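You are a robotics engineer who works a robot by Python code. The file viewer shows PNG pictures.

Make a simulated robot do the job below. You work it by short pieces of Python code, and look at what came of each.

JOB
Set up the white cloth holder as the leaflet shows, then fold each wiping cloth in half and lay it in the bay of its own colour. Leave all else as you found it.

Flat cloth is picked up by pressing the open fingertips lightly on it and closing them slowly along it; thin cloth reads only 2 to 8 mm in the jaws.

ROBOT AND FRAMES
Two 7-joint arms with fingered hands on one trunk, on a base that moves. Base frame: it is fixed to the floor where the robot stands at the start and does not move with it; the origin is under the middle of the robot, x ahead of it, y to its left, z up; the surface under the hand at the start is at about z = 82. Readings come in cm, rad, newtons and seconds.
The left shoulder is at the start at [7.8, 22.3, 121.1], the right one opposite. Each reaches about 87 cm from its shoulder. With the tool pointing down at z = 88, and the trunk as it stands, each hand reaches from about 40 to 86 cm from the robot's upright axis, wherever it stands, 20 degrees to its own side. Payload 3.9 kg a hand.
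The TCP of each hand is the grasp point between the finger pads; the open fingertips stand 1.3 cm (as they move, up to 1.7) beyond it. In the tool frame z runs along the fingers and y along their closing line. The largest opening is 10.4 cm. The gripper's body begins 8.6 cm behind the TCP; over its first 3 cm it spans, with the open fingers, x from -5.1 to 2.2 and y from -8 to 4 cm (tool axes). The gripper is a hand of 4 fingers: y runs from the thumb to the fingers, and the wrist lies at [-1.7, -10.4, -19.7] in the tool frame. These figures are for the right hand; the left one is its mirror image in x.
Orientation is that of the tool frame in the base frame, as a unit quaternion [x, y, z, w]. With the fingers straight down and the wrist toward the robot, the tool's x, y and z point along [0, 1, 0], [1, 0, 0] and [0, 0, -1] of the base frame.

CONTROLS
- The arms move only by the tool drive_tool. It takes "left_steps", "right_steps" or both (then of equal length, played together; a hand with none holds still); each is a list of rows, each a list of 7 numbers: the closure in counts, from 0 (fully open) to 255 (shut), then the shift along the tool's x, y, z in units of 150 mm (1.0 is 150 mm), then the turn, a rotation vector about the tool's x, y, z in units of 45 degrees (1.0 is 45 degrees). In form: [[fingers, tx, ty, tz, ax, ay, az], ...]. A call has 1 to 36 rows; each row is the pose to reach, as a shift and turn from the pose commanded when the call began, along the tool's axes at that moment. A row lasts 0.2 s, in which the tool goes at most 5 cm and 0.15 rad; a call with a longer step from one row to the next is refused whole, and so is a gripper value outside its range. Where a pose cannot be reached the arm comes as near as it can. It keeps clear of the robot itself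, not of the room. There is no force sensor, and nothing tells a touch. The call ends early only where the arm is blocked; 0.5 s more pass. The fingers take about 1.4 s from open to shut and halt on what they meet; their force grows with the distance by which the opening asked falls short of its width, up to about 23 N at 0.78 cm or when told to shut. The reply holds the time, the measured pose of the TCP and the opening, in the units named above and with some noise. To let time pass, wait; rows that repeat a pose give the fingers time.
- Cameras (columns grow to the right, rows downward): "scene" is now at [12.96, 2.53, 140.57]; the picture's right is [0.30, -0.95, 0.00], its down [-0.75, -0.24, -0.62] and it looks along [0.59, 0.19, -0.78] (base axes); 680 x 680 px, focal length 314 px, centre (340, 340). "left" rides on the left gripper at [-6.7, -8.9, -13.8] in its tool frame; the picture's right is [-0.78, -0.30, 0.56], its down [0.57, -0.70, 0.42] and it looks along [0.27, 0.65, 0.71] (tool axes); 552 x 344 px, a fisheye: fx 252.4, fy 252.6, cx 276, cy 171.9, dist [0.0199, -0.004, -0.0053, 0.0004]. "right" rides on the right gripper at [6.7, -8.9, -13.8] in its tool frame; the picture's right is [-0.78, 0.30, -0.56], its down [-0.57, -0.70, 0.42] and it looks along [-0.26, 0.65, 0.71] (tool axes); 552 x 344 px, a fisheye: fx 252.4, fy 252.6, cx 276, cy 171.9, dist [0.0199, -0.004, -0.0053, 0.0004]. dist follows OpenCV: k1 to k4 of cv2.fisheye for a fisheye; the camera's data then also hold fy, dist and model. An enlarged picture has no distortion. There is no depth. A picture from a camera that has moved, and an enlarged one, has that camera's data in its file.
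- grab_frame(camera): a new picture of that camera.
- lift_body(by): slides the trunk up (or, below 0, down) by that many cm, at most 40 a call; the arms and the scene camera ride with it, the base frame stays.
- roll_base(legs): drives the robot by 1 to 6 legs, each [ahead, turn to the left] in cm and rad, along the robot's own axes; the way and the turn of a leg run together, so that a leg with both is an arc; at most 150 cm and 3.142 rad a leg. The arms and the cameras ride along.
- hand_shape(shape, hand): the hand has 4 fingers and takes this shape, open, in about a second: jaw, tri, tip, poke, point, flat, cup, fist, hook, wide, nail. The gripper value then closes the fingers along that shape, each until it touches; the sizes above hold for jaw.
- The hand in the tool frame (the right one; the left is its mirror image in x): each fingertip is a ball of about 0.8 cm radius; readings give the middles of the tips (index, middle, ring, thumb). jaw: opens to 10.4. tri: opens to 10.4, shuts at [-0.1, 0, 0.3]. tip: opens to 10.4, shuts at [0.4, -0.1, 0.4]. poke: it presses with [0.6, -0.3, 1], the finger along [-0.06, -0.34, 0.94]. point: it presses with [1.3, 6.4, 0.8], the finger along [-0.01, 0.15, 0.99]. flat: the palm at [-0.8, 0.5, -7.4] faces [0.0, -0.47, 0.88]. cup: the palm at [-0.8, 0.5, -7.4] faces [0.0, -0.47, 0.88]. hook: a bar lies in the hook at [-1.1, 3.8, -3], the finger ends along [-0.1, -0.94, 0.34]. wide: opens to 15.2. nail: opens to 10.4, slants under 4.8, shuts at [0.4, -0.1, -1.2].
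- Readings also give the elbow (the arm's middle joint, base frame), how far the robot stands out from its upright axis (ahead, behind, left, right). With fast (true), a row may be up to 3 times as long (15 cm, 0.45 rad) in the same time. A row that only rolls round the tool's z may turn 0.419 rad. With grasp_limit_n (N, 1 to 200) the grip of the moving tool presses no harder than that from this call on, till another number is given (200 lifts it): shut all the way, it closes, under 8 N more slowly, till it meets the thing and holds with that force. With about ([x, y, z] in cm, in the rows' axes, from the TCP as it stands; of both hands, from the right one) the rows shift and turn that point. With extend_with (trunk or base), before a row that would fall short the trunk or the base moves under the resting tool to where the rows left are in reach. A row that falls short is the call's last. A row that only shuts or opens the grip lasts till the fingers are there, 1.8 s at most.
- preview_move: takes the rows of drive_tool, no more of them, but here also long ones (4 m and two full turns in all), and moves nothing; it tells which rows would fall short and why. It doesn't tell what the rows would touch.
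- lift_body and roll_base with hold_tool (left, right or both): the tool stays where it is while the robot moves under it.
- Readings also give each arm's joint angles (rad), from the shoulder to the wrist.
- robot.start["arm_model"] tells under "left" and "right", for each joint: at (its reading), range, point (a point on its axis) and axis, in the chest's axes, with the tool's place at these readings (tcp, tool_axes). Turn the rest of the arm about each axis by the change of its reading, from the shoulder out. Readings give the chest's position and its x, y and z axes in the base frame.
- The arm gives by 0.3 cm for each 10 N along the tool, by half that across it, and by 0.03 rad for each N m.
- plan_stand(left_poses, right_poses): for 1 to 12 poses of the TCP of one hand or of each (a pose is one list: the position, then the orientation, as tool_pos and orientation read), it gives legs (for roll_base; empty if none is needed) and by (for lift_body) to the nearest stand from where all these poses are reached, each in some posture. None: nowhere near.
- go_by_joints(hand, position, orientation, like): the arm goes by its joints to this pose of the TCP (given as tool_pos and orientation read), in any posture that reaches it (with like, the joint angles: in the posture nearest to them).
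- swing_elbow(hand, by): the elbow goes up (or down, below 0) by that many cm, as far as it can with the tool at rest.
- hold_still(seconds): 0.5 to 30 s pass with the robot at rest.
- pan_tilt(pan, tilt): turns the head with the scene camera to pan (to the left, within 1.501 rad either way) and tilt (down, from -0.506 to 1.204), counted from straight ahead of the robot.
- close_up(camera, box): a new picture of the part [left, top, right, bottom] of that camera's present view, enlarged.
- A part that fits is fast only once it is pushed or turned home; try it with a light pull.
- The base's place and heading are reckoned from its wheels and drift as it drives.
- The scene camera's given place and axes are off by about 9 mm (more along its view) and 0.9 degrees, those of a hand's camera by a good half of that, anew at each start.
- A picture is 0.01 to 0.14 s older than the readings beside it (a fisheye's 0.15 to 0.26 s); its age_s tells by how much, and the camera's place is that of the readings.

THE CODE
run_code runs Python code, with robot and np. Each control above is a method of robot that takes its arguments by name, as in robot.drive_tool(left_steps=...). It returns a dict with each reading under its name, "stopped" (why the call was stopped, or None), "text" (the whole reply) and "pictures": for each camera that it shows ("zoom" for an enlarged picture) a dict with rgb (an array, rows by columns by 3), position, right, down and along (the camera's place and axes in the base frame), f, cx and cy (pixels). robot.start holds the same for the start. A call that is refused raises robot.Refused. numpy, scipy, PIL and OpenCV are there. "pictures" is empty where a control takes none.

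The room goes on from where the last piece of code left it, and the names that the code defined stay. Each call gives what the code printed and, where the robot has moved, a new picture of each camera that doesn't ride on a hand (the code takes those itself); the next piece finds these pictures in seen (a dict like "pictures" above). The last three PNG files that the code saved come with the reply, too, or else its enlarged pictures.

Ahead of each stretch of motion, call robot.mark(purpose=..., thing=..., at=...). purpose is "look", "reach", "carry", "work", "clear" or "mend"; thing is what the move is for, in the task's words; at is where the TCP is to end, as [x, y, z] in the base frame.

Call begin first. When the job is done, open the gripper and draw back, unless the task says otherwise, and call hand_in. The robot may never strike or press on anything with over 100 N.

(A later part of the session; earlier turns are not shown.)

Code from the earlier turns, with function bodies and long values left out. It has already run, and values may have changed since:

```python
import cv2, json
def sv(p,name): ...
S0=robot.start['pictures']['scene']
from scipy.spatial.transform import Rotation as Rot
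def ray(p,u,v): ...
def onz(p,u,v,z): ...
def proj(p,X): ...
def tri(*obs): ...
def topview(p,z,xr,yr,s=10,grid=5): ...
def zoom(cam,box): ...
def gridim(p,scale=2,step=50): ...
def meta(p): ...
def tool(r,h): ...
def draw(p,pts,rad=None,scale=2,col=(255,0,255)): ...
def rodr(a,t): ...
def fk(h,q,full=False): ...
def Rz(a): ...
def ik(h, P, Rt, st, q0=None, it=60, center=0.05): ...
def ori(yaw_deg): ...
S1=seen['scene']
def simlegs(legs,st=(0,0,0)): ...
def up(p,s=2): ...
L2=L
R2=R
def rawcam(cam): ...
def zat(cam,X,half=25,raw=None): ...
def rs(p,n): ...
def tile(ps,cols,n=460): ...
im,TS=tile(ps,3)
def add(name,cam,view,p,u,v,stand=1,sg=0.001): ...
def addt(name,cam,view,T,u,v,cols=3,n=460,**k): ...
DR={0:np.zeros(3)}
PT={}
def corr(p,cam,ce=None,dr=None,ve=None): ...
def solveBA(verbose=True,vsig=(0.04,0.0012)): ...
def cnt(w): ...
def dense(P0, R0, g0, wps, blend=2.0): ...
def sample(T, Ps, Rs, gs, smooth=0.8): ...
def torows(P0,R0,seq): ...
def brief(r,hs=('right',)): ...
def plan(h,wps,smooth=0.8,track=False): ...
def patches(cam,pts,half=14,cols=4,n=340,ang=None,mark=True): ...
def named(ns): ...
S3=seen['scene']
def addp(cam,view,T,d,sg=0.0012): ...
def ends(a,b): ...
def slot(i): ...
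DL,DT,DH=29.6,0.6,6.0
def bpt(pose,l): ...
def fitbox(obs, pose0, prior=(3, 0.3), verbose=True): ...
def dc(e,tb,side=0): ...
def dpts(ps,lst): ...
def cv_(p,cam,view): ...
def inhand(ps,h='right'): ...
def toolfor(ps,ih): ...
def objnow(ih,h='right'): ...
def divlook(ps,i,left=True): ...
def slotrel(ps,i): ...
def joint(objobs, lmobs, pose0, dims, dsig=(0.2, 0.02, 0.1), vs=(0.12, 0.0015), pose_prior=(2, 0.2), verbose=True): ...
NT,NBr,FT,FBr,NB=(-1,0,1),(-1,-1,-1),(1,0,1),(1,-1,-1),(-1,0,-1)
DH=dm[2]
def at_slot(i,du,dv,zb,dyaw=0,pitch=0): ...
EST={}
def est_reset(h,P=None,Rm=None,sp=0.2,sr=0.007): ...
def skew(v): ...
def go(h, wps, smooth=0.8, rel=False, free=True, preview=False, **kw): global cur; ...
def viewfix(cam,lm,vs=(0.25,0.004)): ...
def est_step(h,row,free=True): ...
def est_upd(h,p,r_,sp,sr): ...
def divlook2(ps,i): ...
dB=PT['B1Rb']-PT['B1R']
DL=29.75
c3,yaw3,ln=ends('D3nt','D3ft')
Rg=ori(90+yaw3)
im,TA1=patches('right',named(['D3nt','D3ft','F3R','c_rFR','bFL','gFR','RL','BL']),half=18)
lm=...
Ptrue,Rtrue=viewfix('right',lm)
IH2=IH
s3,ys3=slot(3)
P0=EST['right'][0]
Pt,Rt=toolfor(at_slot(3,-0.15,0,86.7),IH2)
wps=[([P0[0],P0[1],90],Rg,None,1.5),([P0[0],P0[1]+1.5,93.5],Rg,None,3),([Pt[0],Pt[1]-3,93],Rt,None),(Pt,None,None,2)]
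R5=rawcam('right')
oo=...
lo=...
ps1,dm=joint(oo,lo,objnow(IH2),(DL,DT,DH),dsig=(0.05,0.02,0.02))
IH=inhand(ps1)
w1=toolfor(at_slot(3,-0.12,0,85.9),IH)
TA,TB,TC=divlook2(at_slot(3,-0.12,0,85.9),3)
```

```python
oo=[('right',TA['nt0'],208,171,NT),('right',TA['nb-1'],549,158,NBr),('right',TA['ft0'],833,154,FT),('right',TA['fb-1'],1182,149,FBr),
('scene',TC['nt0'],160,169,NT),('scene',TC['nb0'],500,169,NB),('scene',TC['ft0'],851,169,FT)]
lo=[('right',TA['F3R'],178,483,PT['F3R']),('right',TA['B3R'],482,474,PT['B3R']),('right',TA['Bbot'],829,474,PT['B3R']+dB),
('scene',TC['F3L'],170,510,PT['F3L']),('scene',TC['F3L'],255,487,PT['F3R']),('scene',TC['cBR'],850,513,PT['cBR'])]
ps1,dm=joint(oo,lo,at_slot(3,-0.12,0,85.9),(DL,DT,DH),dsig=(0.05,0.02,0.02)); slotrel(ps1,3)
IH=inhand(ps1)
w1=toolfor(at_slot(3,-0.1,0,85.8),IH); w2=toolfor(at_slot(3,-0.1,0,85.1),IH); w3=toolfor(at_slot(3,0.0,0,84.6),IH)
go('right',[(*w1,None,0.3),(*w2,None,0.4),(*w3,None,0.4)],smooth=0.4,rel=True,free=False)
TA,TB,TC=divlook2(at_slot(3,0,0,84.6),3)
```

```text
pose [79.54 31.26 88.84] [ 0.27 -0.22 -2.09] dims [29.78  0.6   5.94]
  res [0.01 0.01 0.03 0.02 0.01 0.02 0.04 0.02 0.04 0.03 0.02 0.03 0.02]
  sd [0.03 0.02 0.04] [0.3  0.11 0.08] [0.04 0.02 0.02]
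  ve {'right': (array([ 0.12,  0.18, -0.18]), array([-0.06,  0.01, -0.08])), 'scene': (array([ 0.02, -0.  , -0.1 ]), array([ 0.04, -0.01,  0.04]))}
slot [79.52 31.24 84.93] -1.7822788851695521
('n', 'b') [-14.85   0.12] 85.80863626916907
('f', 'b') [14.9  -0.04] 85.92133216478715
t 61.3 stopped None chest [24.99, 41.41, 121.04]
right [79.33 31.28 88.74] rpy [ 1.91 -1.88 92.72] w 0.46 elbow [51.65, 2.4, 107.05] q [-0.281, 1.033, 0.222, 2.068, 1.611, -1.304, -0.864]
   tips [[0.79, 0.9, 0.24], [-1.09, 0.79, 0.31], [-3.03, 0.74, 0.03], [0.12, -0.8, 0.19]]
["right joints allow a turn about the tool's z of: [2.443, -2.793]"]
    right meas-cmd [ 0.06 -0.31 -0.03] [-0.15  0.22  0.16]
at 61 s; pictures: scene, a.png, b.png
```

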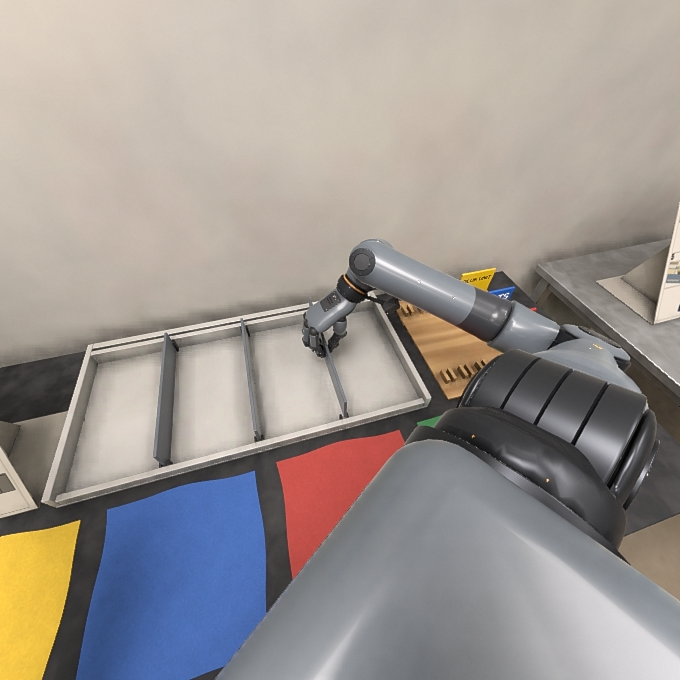

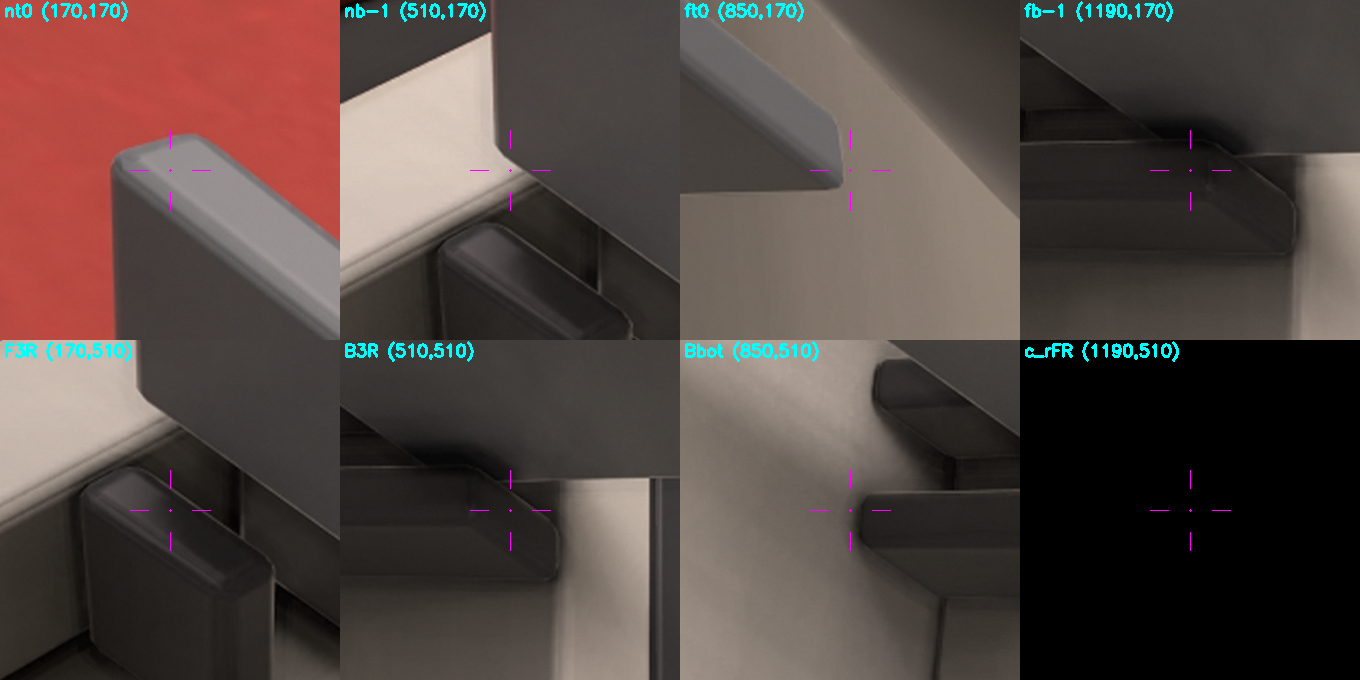

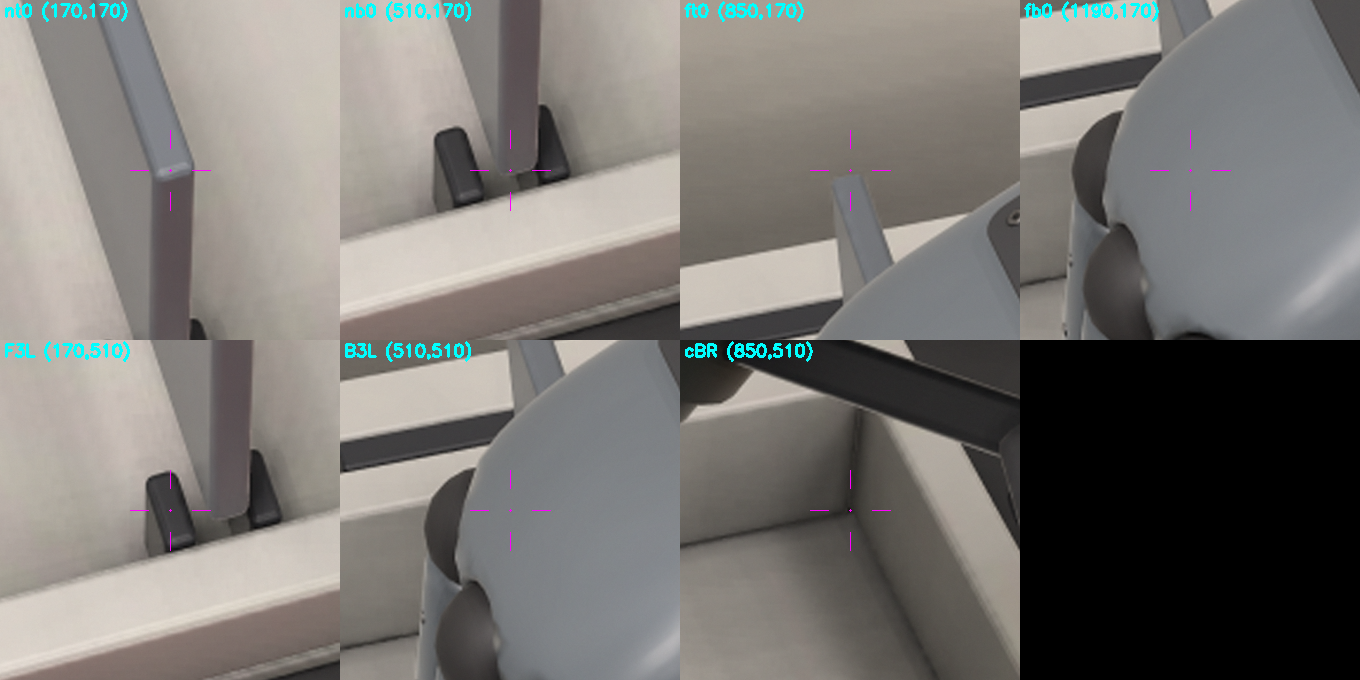

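```python
oo=[('right',TA['nt0'],153,140,NT),('right',TA['nb-1'],496,154,NBr),('right',TA['ft0'],841,152,FT),
('scene',TC['nt0'],173,171,NT),('scene',TC['nb0'],517,173,NB),('scene',TC['ft0'],848,175,FT)]
lo=[('right',TA['F3R'],177,532,PT['F3R']),('right',TA['B3R'],516,523,PT['B3R']),('right',TA['Bbot'],859,521,PT['B3R']+dB),
('scene',TC['F3L'],170,510,PT['F3L']),('scene',TC['cBR'],850,513,PT['cBR'])]
ps1,dm=joint(oo,lo,at_slot(3,0,0,84.6),(DL,DT,DH),dsig=(0.05,0.02,0.02)); slotrel(ps1,3)
IH=inhand(ps1)
w1=toolfor(at_slot(3,0.05,0,84.5),IH); w2=toolfor(at_slot(3,0.05,0,83.7),IH)
go('right',[(*w1,None,0.25),(*w2,None,0.4)],smooth=0.4,rel=True,free=False)
TA,TB,TC=divlook2(at_slot(3,0,0,83.7),3)
```

```text
pose [79.34 31.29 87.71] [-0.27  0.36 -1.58] dims [29.73  0.6   5.94]
  res [0.02 0.02 0.03 0.01 0.02 0.03 0.02 0.01 0.03 0.   0.03]
  sd [0.04 0.03 0.04] [0.37 0.12 0.09] [0.04 0.02 0.02]
  ve {'right': (array([-0.04, -0.12, -0.03]), array([ 0.02, -0.01,  0.06])), 'scene': (array([-0.02,  0.02, -0.05]), array([ 0.02,  0.  , -0.04]))}
slot [79.52 31.24 84.93] -1.7822788851695521
('n', 'b') [-15.07  -0.02] 84.83428212507351
('f', 'b') [14.68  0.08] 84.64785952262868
t 62.8 stopped None chest [24.97, 41.42, 121.04]
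right [79.43 31.34 87.82] rpy [ 1.11 -1.74 92.16] w 0.46 elbow [51.56, 2.15, 106.39] q [-0.29, 1.021, 0.208, 2.061, 1.59, -1.281, -0.878]
   tips [[0.79, 0.9, 0.24], [-1.09, 0.79, 0.31], [-3.03, 0.74, 0.03], [0.12, -0.8, 0.19]]
["right joints allow a turn about the tool's z of: [2.443, -2.793]"]
    right meas-cmd [-0.07 -0.2   0.09] [-0.52 -0.21 -0.23]
at 63 s; pictures: scene, a.png, b.png
```

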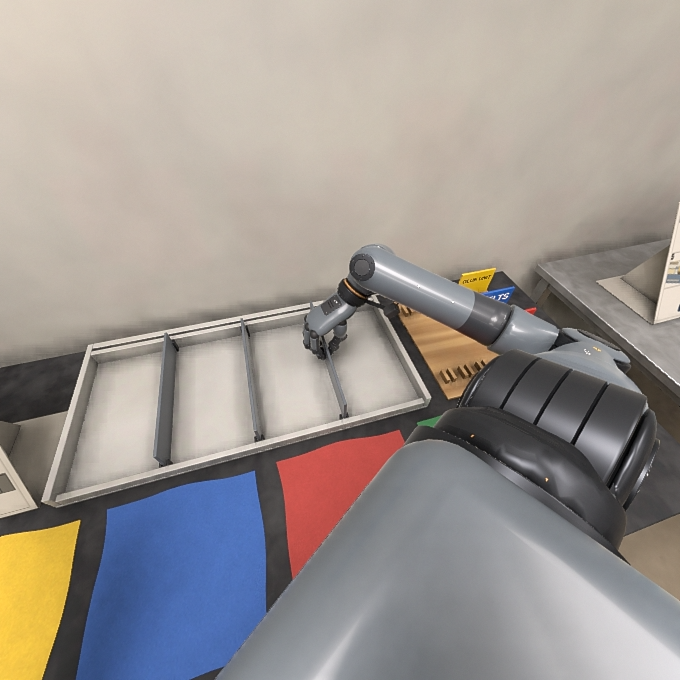

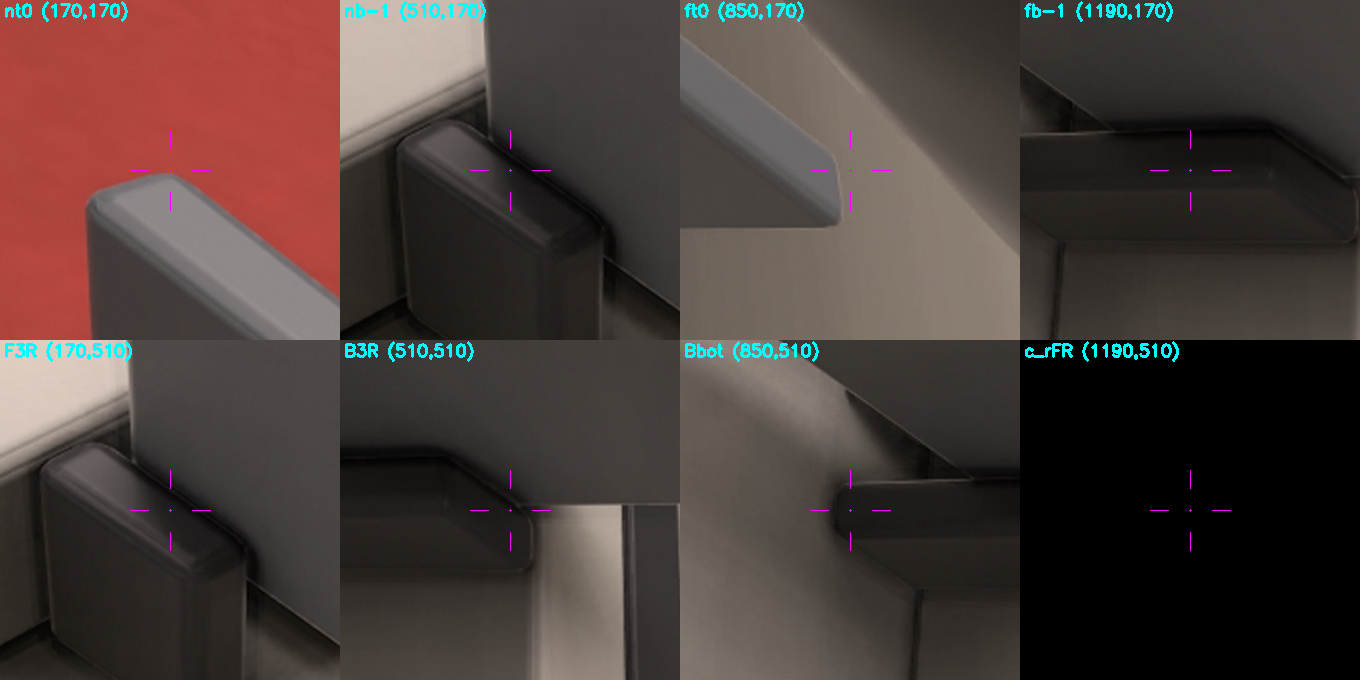

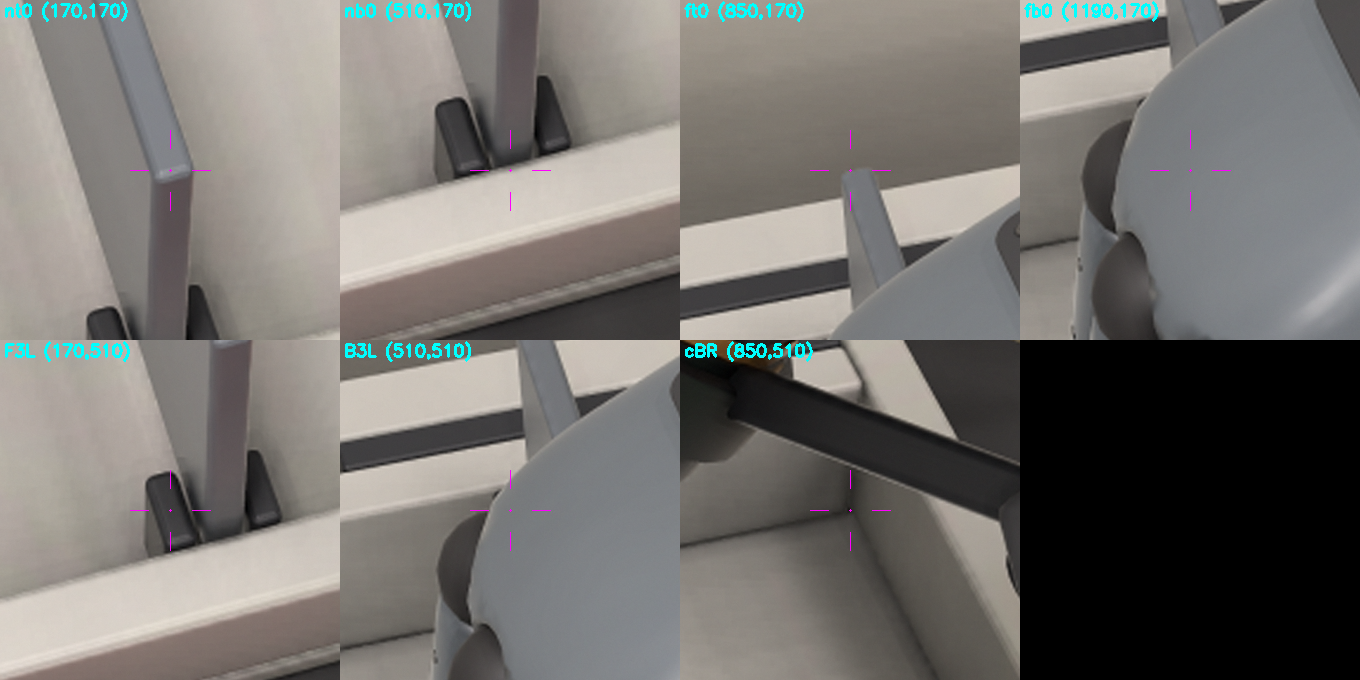

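```python
robot.mark(purpose='work',thing='third divider',at=[79.5,31.3,86.3])
P,Rm=EST['right'][:2]
go('right',[(P+[0,0,-1.85],None,None,0.5)],smooth=0.5,free=False)
im,T1=patches('scene',dpts(at_slot(3,0,0,82.3),[('n','t',0),('f','t',0)])+named(['F3L','cBL']),half=12)
P,Rm=EST['right'][:2]
go('right',[(P+[0,0,0.8],None,None,0.4)],smooth=0.4,free=False)
im2,T2=patches('scene',dpts(at_slot(3,0,0,82.3),[('n','t',0),('f','t',0)])+named(['F3L','k0R']),half=12)
sv(np.vstack([im,im2]),'a.png')
```

```text
t 64.2 stopped None chest [24.9, 41.46, 120.97]
right [79.52 31.47 86.39] rpy [ 0.88 -1.96 92.05] w 0.46 elbow [51.39, 2.59, 106.08] q [-0.279, 1.005, 0.171, 2.037, 1.566, -1.258, -0.902]
   tips [[0.79, 0.9, 0.24], [-1.09, 0.79, 0.31], [-3.03, 0.74, 0.03], [0.03, -0.79, 0.25]]
["right joints allow a turn about the tool's z of: [2.967, -2.793]"]
    right meas-cmd [ 0.02 -0.07  0.51] [-0.29 -0.43 -0.35]
t 65.4 stopped None chest [24.97, 41.57, 121.01]
right [79.65 31.38 86.59] rpy [ 1.23 -1.86 92.16] w 0.46 elbow [51.62, 2.48, 105.94] q [-0.281, 1.011, 0.18, 2.04, 1.574, -1.267, -0.894]
   tips [[0.79, 0.9, 0.24], [-1.09, 0.79, 0.31], [-3.03, 0.74, 0.03], [0.03, -0.79, 0.25]]
["right joints allow a turn about the tool's z of: [2.967, -2.793]"]
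    right meas-cmd [ 0.15 -0.16 -0.09] [-0.41 -0.09 -0.23]
at 65 s; pictures: scene, a.png
```

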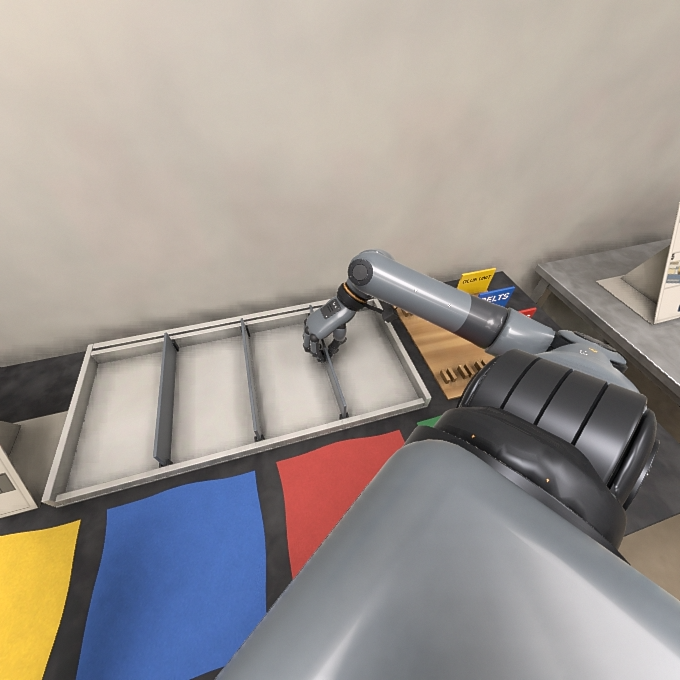

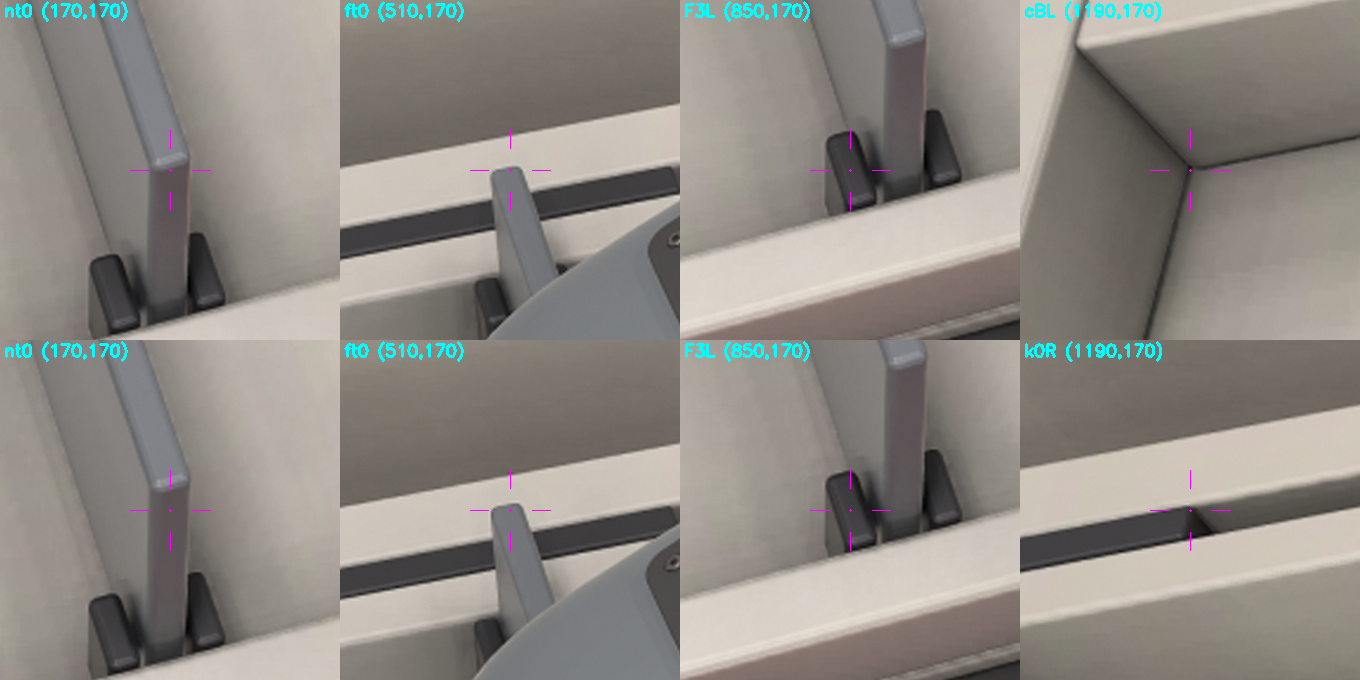

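```python
TA,TB,TC=divlook2(at_slot(3,0,0,82.4),3)
sv(up(zoom('right',[60,60,260,260])),'c.png')
im,T=patches('scene',dpts(at_slot(1,0,0,82.3),[('n','t',0),('f','t',0)])+dpts(at_slot(2,0,0,82.3),[('n','t',0),('f','t',0)])+dpts(at_slot(3,0,0,82.3),[('n','t',0),('f','t',0)])+named(['F3L','k0R']),half=12); sv(im,'b.png')
```

```text
at 65 s; pictures: a.png, c.png, b.png
```

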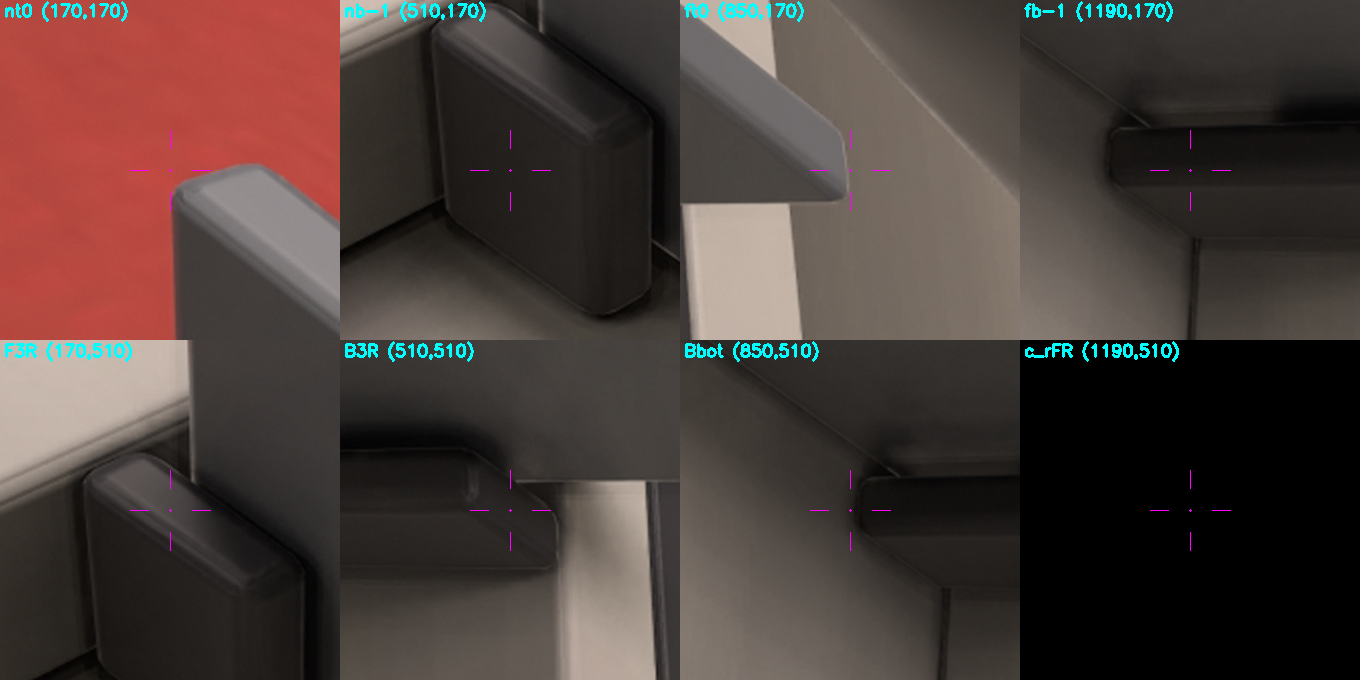

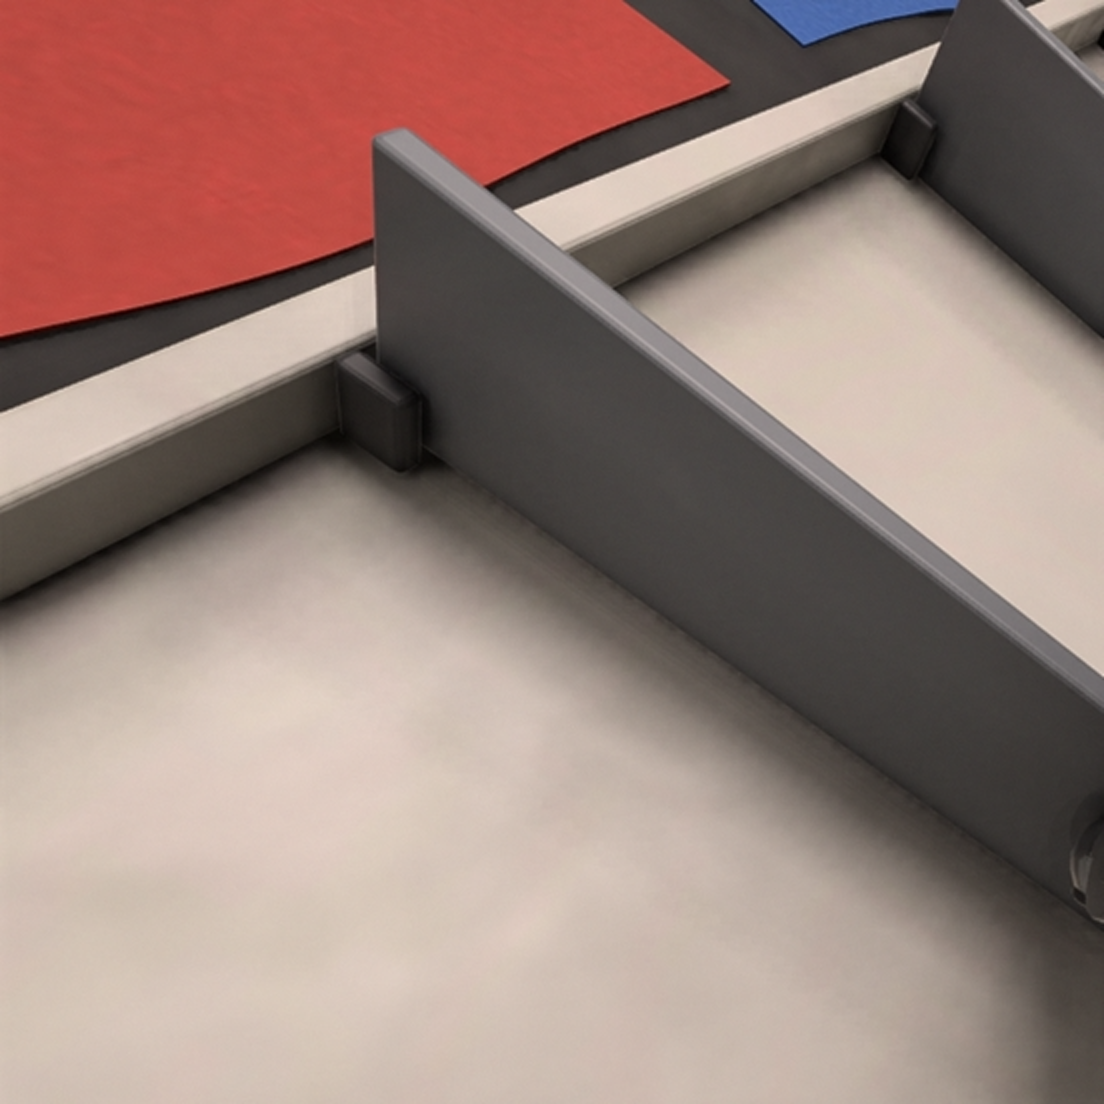

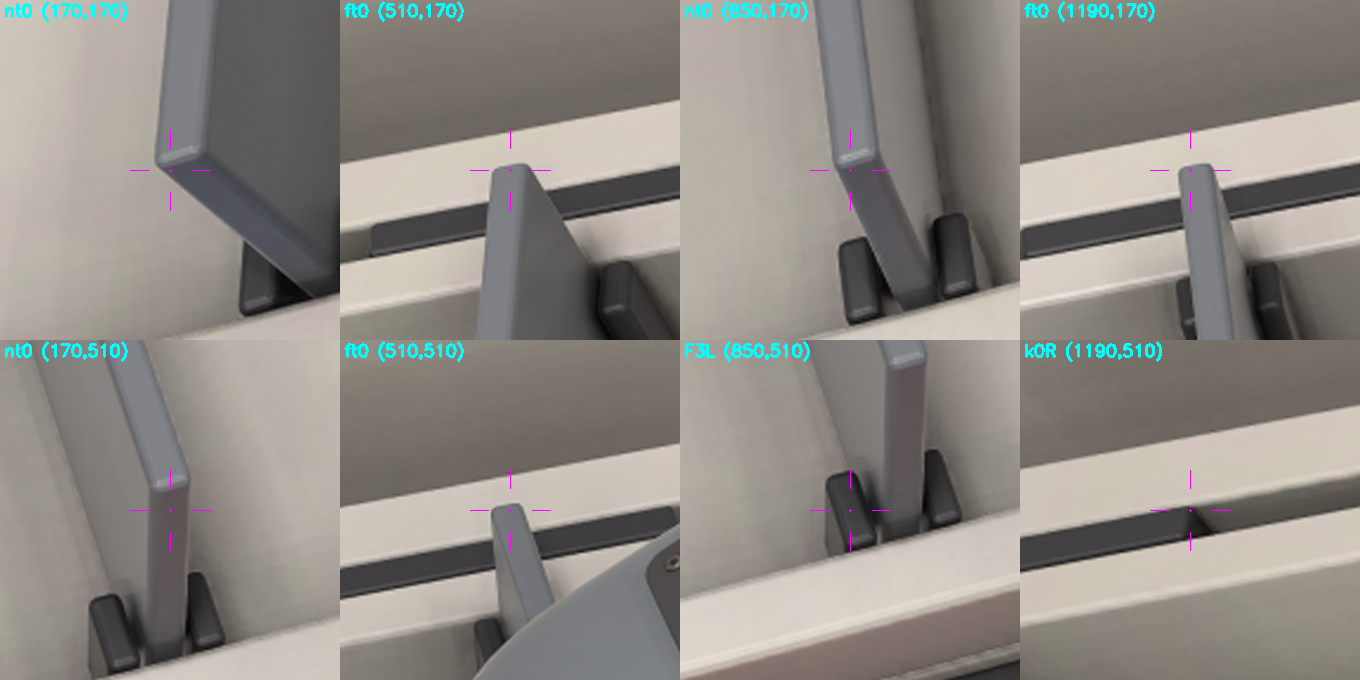

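```python
robot.mark(purpose='mend',thing='third divider',at=[79.5,31.3,85.8])
P,Rm=EST['right'][:2]
Rl=Rot.from_euler('y',-0.8,degrees=True).as_matrix()@Rm
def snap(i):
    im,T=patches('scene',dpts(at_slot(i,0,0,82.3),[('n','t',0),('f','t',0)])+[('hand',np.array([79.5,slot(i)[0][1],97]))]+named(['F%dL'%i]),half=12); return im
ims=[snap(3)]
go('right',[(P+[0,0,1.2],Rl,None,0.6),(P+[0,0,1.2],Rl,None,0.6),(P+[0,0,-1.0],Rl,None,0.5)],smooth=0.4,free=False)
ims.append(snap(3)); sv(np.vstack(ims),'a.png')
```

```text
t 67.5 stopped None chest [24.87, 41.42, 121.05]
right [79.53 31.32 86.28] rpy [ 0.17 -2.52 92.52] w 0.5 elbow [51.29, 2.37, 106.51] q [-0.288, 1.011, 0.171, 2.035, 1.574, -1.243, -0.925]
   tips [[0.79, 0.9, 0.24], [-1.09, 0.79, 0.31], [-3.03, 0.74, 0.03], [0.03, -0.79, 0.25]]
["right joints allow a turn about the tool's z of: [2.967, -2.793]"]
    right meas-cmd [ 0.03 -0.22  0.6 ] [ 0.3  -0.31  0.09]
at 68 s; pictures: scene, a.png
```

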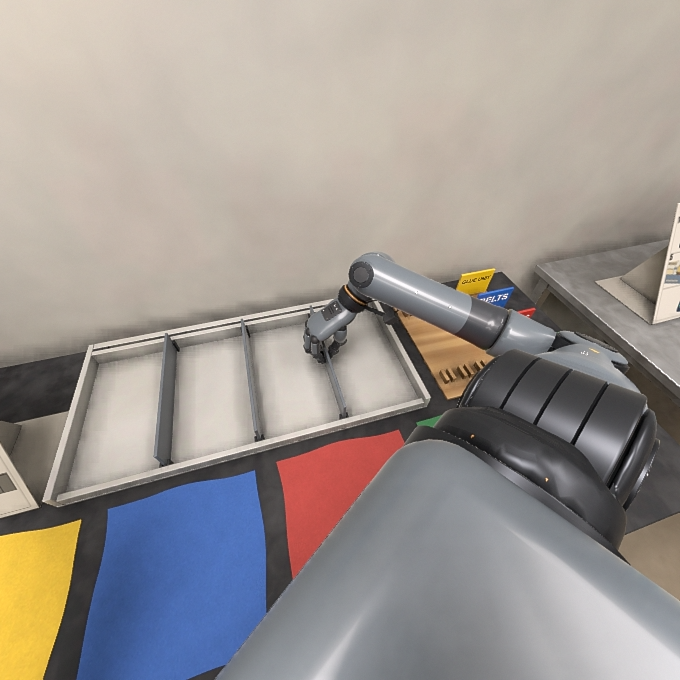

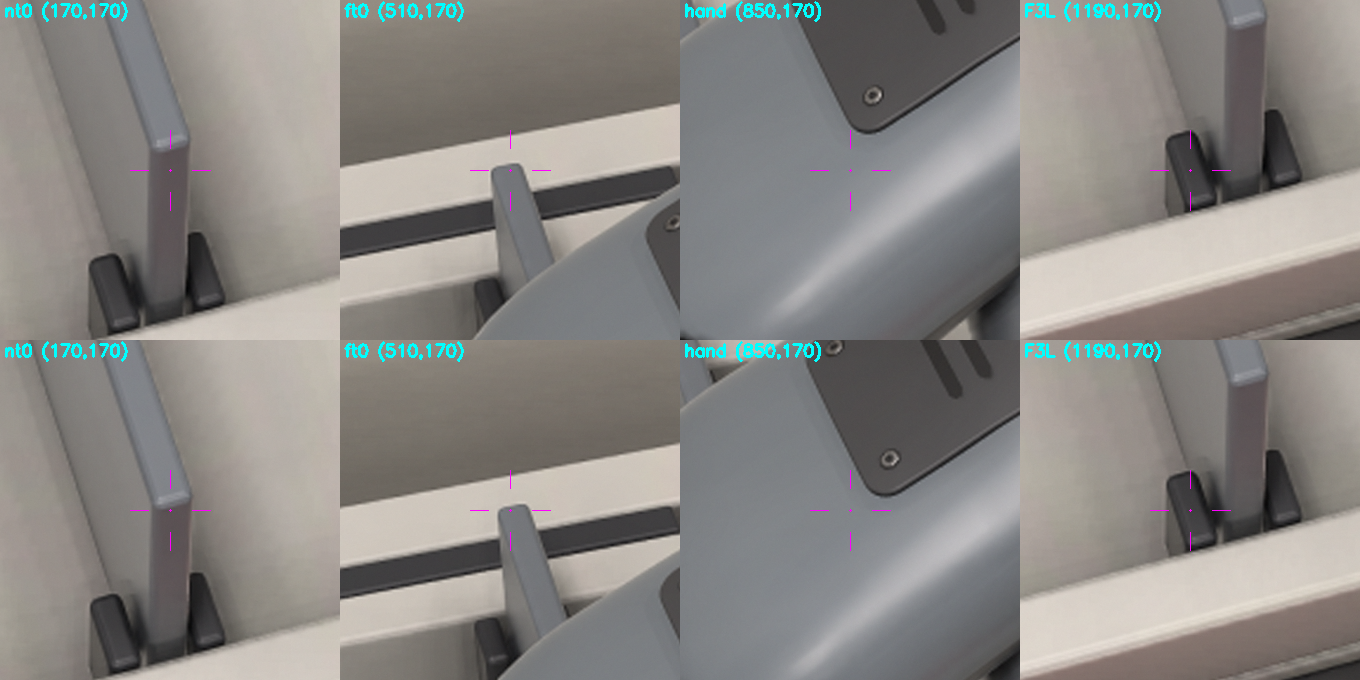

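```python
robot.mark(purpose='work',thing='third divider',at=[79.5,31.3,86.5])
P,Rm=EST['right'][:2]
go('right',[(P+[0,0,1.0],None,None,0.4)],smooth=0.4,free=False)
ims.append(snap(3)); sv(np.vstack(ims[1:]),'a.png')
```

```text
t 68.8 stopped None chest [25.17, 41.49, 121.06]
right [79.48 31.41 86.64] rpy [ 0.52 -2.3  92.62] w 0.49 elbow [51.45, 2.46, 106.44] q [-0.291, 1.016, 0.18, 2.044, 1.581, -1.253, -0.911]
   tips [[0.79, 0.9, 0.24], [-1.09, 0.79, 0.31], [-3.03, 0.74, 0.03], [0.03, -0.79, 0.25]]
["right joints allow a turn about the tool's z of: [2.967, -2.793]"]
    right meas-cmd [-0.02 -0.13 -0.04] [0.07 0.02 0.21]
at 69 s; pictures: scene, a.png
```

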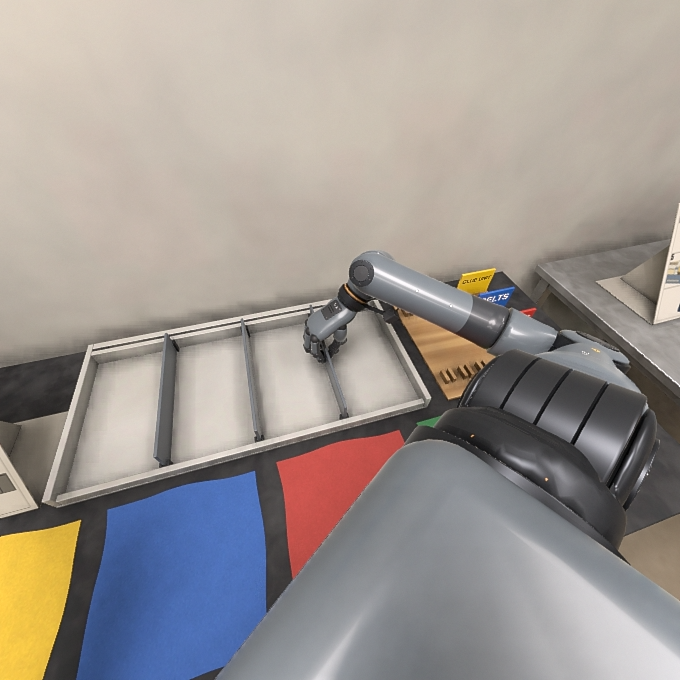

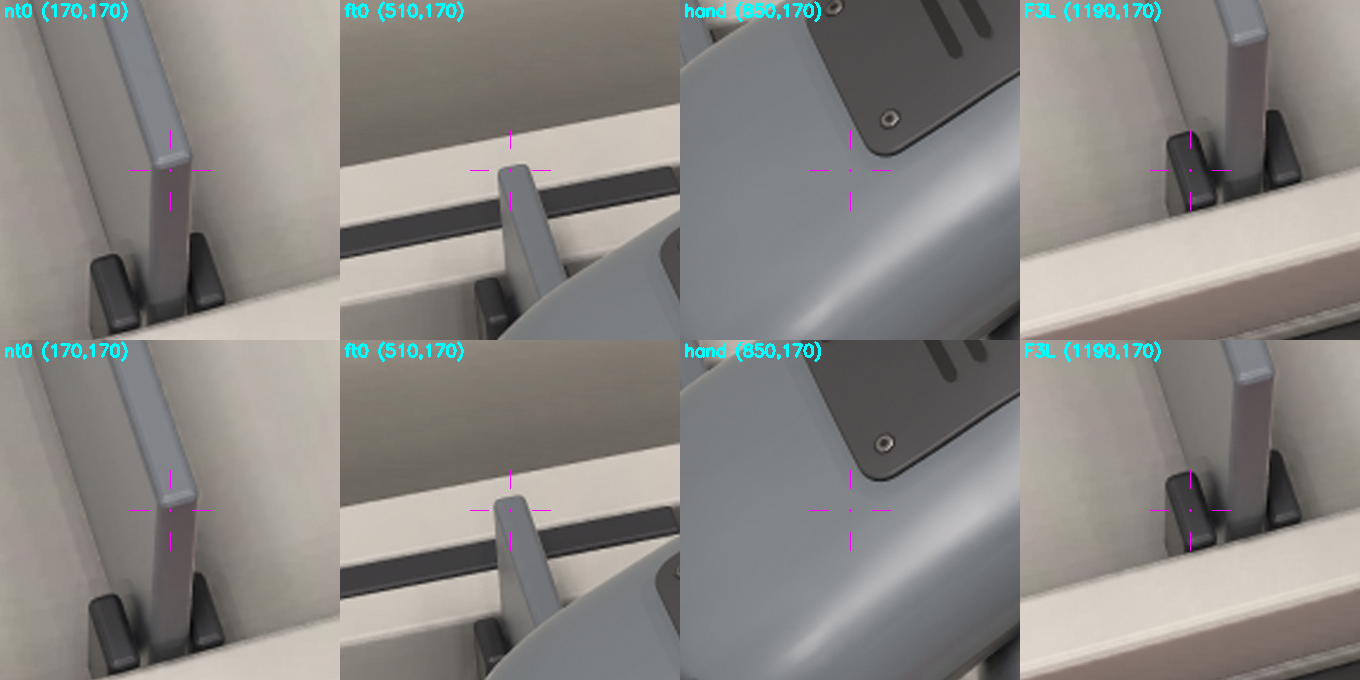

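```python
robot.mark(purpose='work',thing='third divider',at=[79.5,31.3,86.2])
P,Rm=EST['right'][:2]
Rl=Rot.from_euler('y',0.2,degrees=True).as_matrix()@Rm
go('right',[(P+[0,0,1.2],Rl,None,0.6),(P+[0,0,1.2],Rl,None,0.6),(P+[0,0,-1.5],Rl,None,0.5)],smooth=0.4,free=False)
ims=[snap(3)]; ra=rawcam('right')
P,Rm=EST['right'][:2]
go('right',[(P+[0,0,1.5],None,None,0.5)],smooth=0.4,free=False)
ims.append(snap(3)); sv(np.vstack(ims),'a.png')
```

```text
t 71.0 stopped None chest [24.79, 41.57, 121.08]
right [79.66 31.46 86.26] rpy [-0.06 -2.52 92.64] w 0.62 elbow [51.63, 2.62, 106.33] q [-0.284, 1.007, 0.166, 2.032, 1.569, -1.241, -0.927]
   tips [[0.79, 0.85, 0.24], [-1.08, 0.84, 0.22], [-3.02, 0.71, 0.02], [0.03, -0.79, 0.25]]
["right joints allow a turn about the tool's z of: [2.967, -2.793]"]
    right meas-cmd [ 0.16 -0.08  1.08] [ 0.31 -0.75  0.2 ]
t 72.2 stopped None chest [24.93, 41.52, 121.01]
right [79.36 31.41 86.68] rpy [ 0.63 -2.31 92.74] w 0.58 elbow [51.6, 2.37, 106.12] q [-0.293, 1.014, 0.182, 2.046, 1.58, -1.255, -0.913]
   tips [[0.8, 0.95, 0.24], [-0.99, 0.8, 0.31], [-3.02, 0.71, 0.02], [-0.04, -0.84, 0.05]]
["right joints allow a turn about the tool's z of: [2.967, -2.793]"]
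    right meas-cmd [-0.14 -0.13 -0.  ] [ 0.07 -0.07  0.33]
at 72 s; pictures: scene, a.png
```

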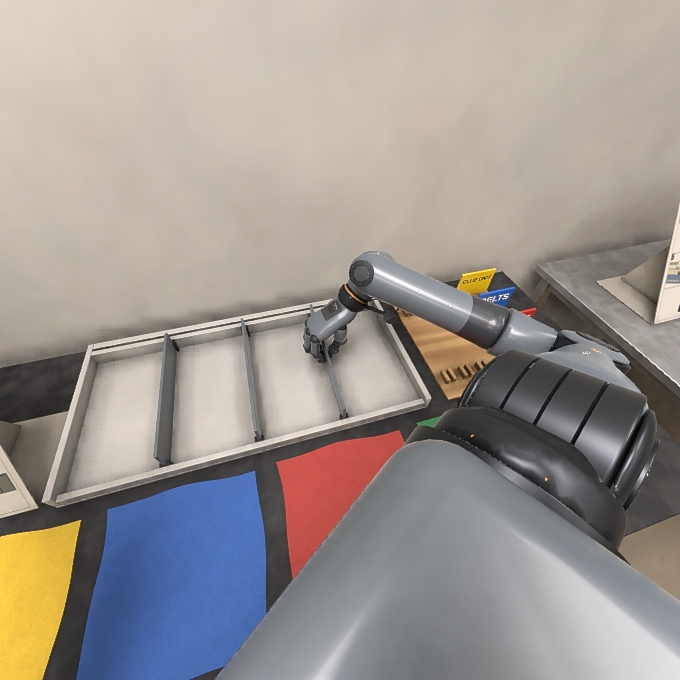

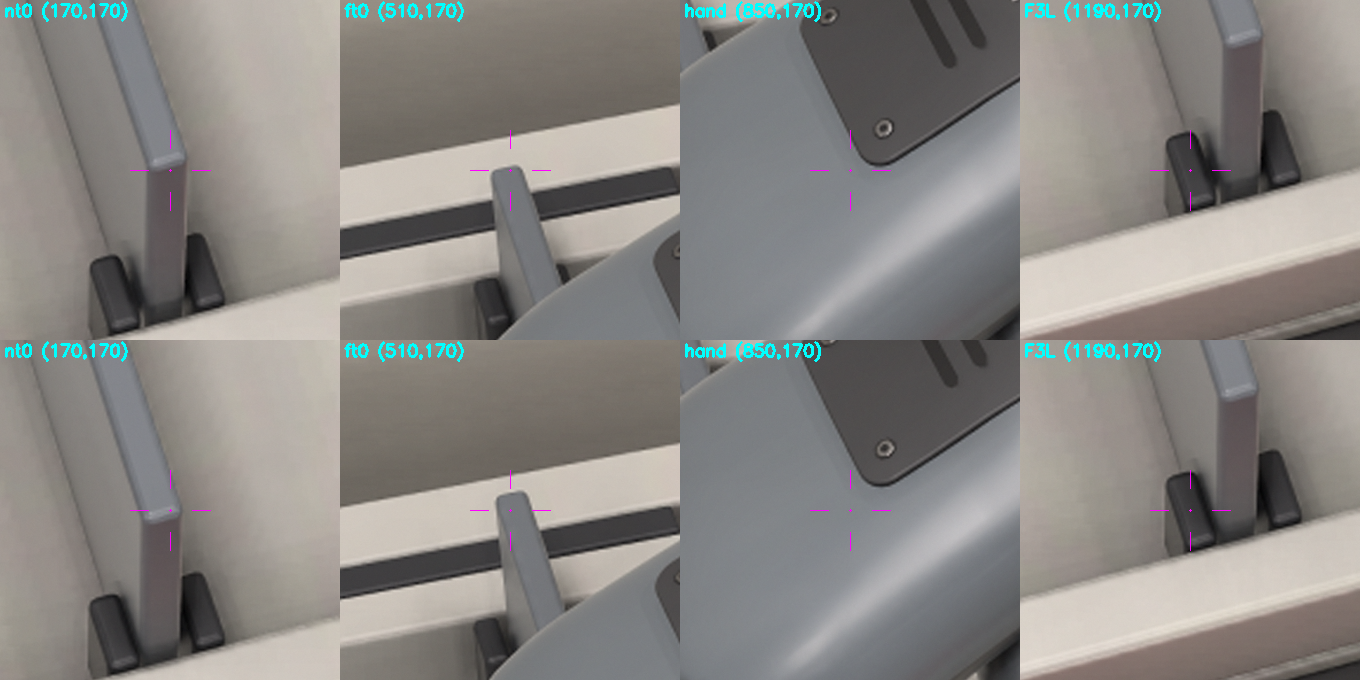

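```python
P,Rm=EST['right'][:2]
robot.mark(purpose='work',thing='third divider',at=[79.5,31.3,86.3])
Rl=Rot.from_euler('y',0.5,degrees=True).as_matrix()@Rm
go('right',[(P+[0.05,0,-0.55],Rl,None,0.4)],smooth=0.4,free=False)
im=snap(3)
# wall by plane sweep
def hp(p):
    g=cv2.cvtColor(p['rgb'],cv2.COLOR_RGB2GRAY).astype(np.float32); return g
views=[(corr(S0,'scene',dr=DR[0]),hp(S0)),(corr(S3,'scene'),hp(S3)),(corr(L2,'left'),hp(L2)),(corr(R2,'right'),hp(R2)),(corr(S1,'scene',dr=DR[0]),hp(S1))]
u_=np.array([np.cos(np.radians(-1.8)),np.sin(np.radians(-1.8)),0]); v_=np.array([-u_[1],u_[0],0])
def wallimg(k,d,yr,zr):
    Y,Z=np.meshgrid(np.arange(*yr,0.5),np.arange(*zr,0.5)); X=d*u_+Y[...,None]*v_+Z[...,None]*np.array([0,0,1.])
    uv=proj(views[k][0],X.reshape(-1,3)).reshape(*Y.shape,2).astype(np.float32)-0.5
    a=cv2.remap(views[k][1],uv[...,0],uv[...,1],cv2.INTER_LINEAR); return cv2.GaussianBlur(a,(0,0),1.5)-cv2.GaussianBlur(a,(0,0),8)
for (i,j,yr,zr) in ((0,1,(-10,25),(112,135)),(0,1,(0,40),(115,140)),(1,4,(60,85),(100,130))):
    out=[]
    for d in np.arange(94,116,1.0):
        a_=wallimg(i,d,yr,zr);b_=wallimg(j,d,yr,zr); out.append((d,np.corrcoef(a_.ravel(),b_.ravel())[0,1]))
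    out=np.array(out); print(i,j,out[np.argmax(out[:,1])],out[:,1])
print('pocket u',PT['k0R']@u_,PT['k1L']@u_,PT['k1R']@u_)
print('table back edge',onz(corr(TS[1],'scene'),900,169,81.75)@u_)
sv(im,'a.png')
```

```text
t 73.0 stopped None chest [24.88, 41.51, 121.03]
right [79.42 31.49 86.36] rpy [ 0.98 -2.43 92.5 ] w 0.58 elbow [51.75, 2.55, 106.42] q [-0.284, 1.011, 0.171, 2.033, 1.581, -1.253, -0.913]
   tips [[0.8, 0.95, 0.24], [-0.99, 0.8, 0.31], [-3.02, 0.71, 0.02], [-0.04, -0.84, 0.05]]
["right joints allow a turn about the tool's z of: [2.967, -2.793]"]
    right meas-cmd [-0.13 -0.05  0.23] [ 0.17 -0.21  0.11]
0 1 [102.     0.32] [0.26 0.3  0.26 0.29 0.3  0.31 0.3  0.31 0.32 0.28 0.31 0.31 0.3  0.28 0.25 0.24 0.24 0.27 0.3  0.3  0.3  0.31]
0 1 [97.    0.32] [0.32 0.31 0.32 0.32 0.31 0.31 0.31 0.29 0.3  0.29 0.29 0.28 0.28 0.26 0.19 0.13 0.09 0.07 0.06 0.05 0.04 0.03]
1 4 [94.    0.02] [ 0.02  0.01 -0.   -0.03 -0.06 -0.09 -0.12 -0.14 -0.14 -0.13 -0.09 -0.03  0.01  0.01 -0.02 -0.03 -0.03 -0.02 -0.02 -0.02 -0.01 -0.01]
pocket u 95.37864933479034 95.39567955809517 95.37901321090445
table back edge 99.28544264993751
at 73 s; pictures: scene, a.png
```

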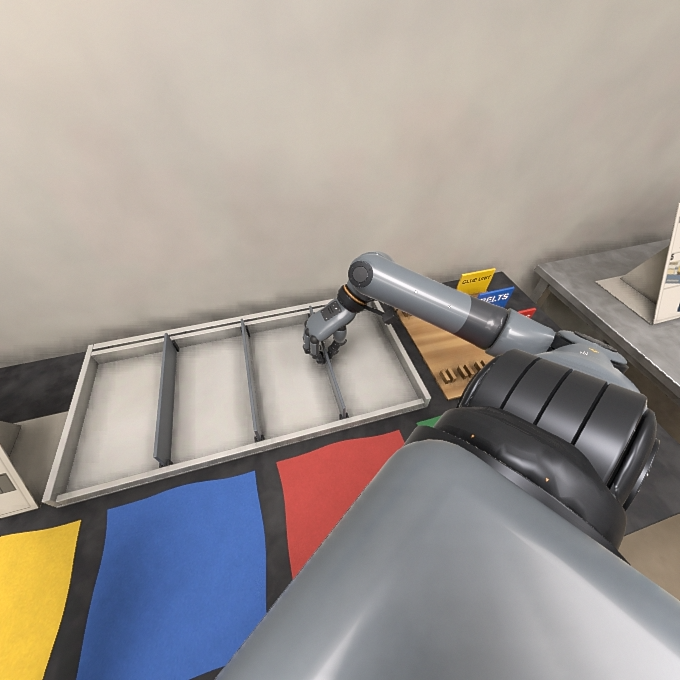

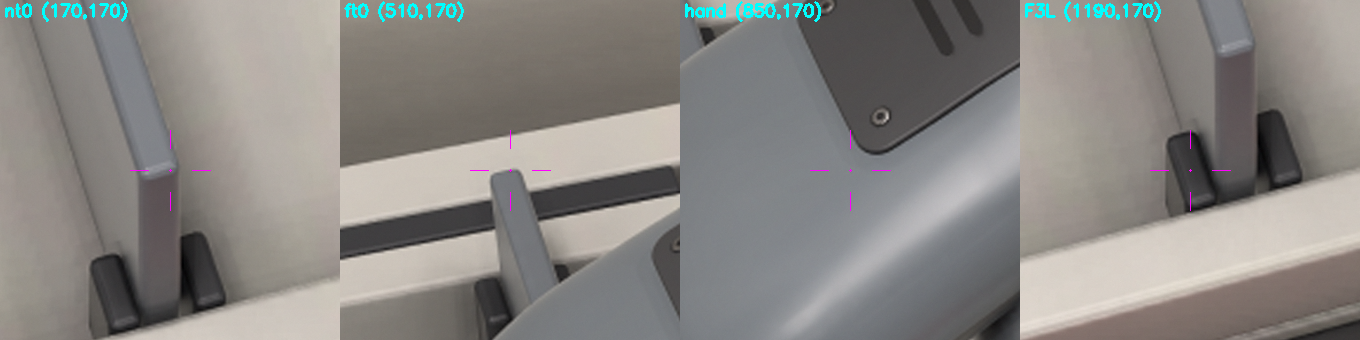

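```python
def floorview(p,xr,yr,s): return topview(p,0,xr,yr,s=s,grid=10)
a=floorview(corr(S0,'scene',dr=DR[0]),(70,130),(-110,-40),10)
b=floorview(corr(S1,'scene',dr=DR[0]),(60,160),(260,400),5)
sv(a,'a.png'); sv(b,'b.png')
z=zoom('scene',[530,280,650,400]); sv(floorview(corr(z,'scene'),(70,130),(-130,-50),10),'c.png')
```

```text
at 73 s; pictures: a.png, b.png, c.png
```

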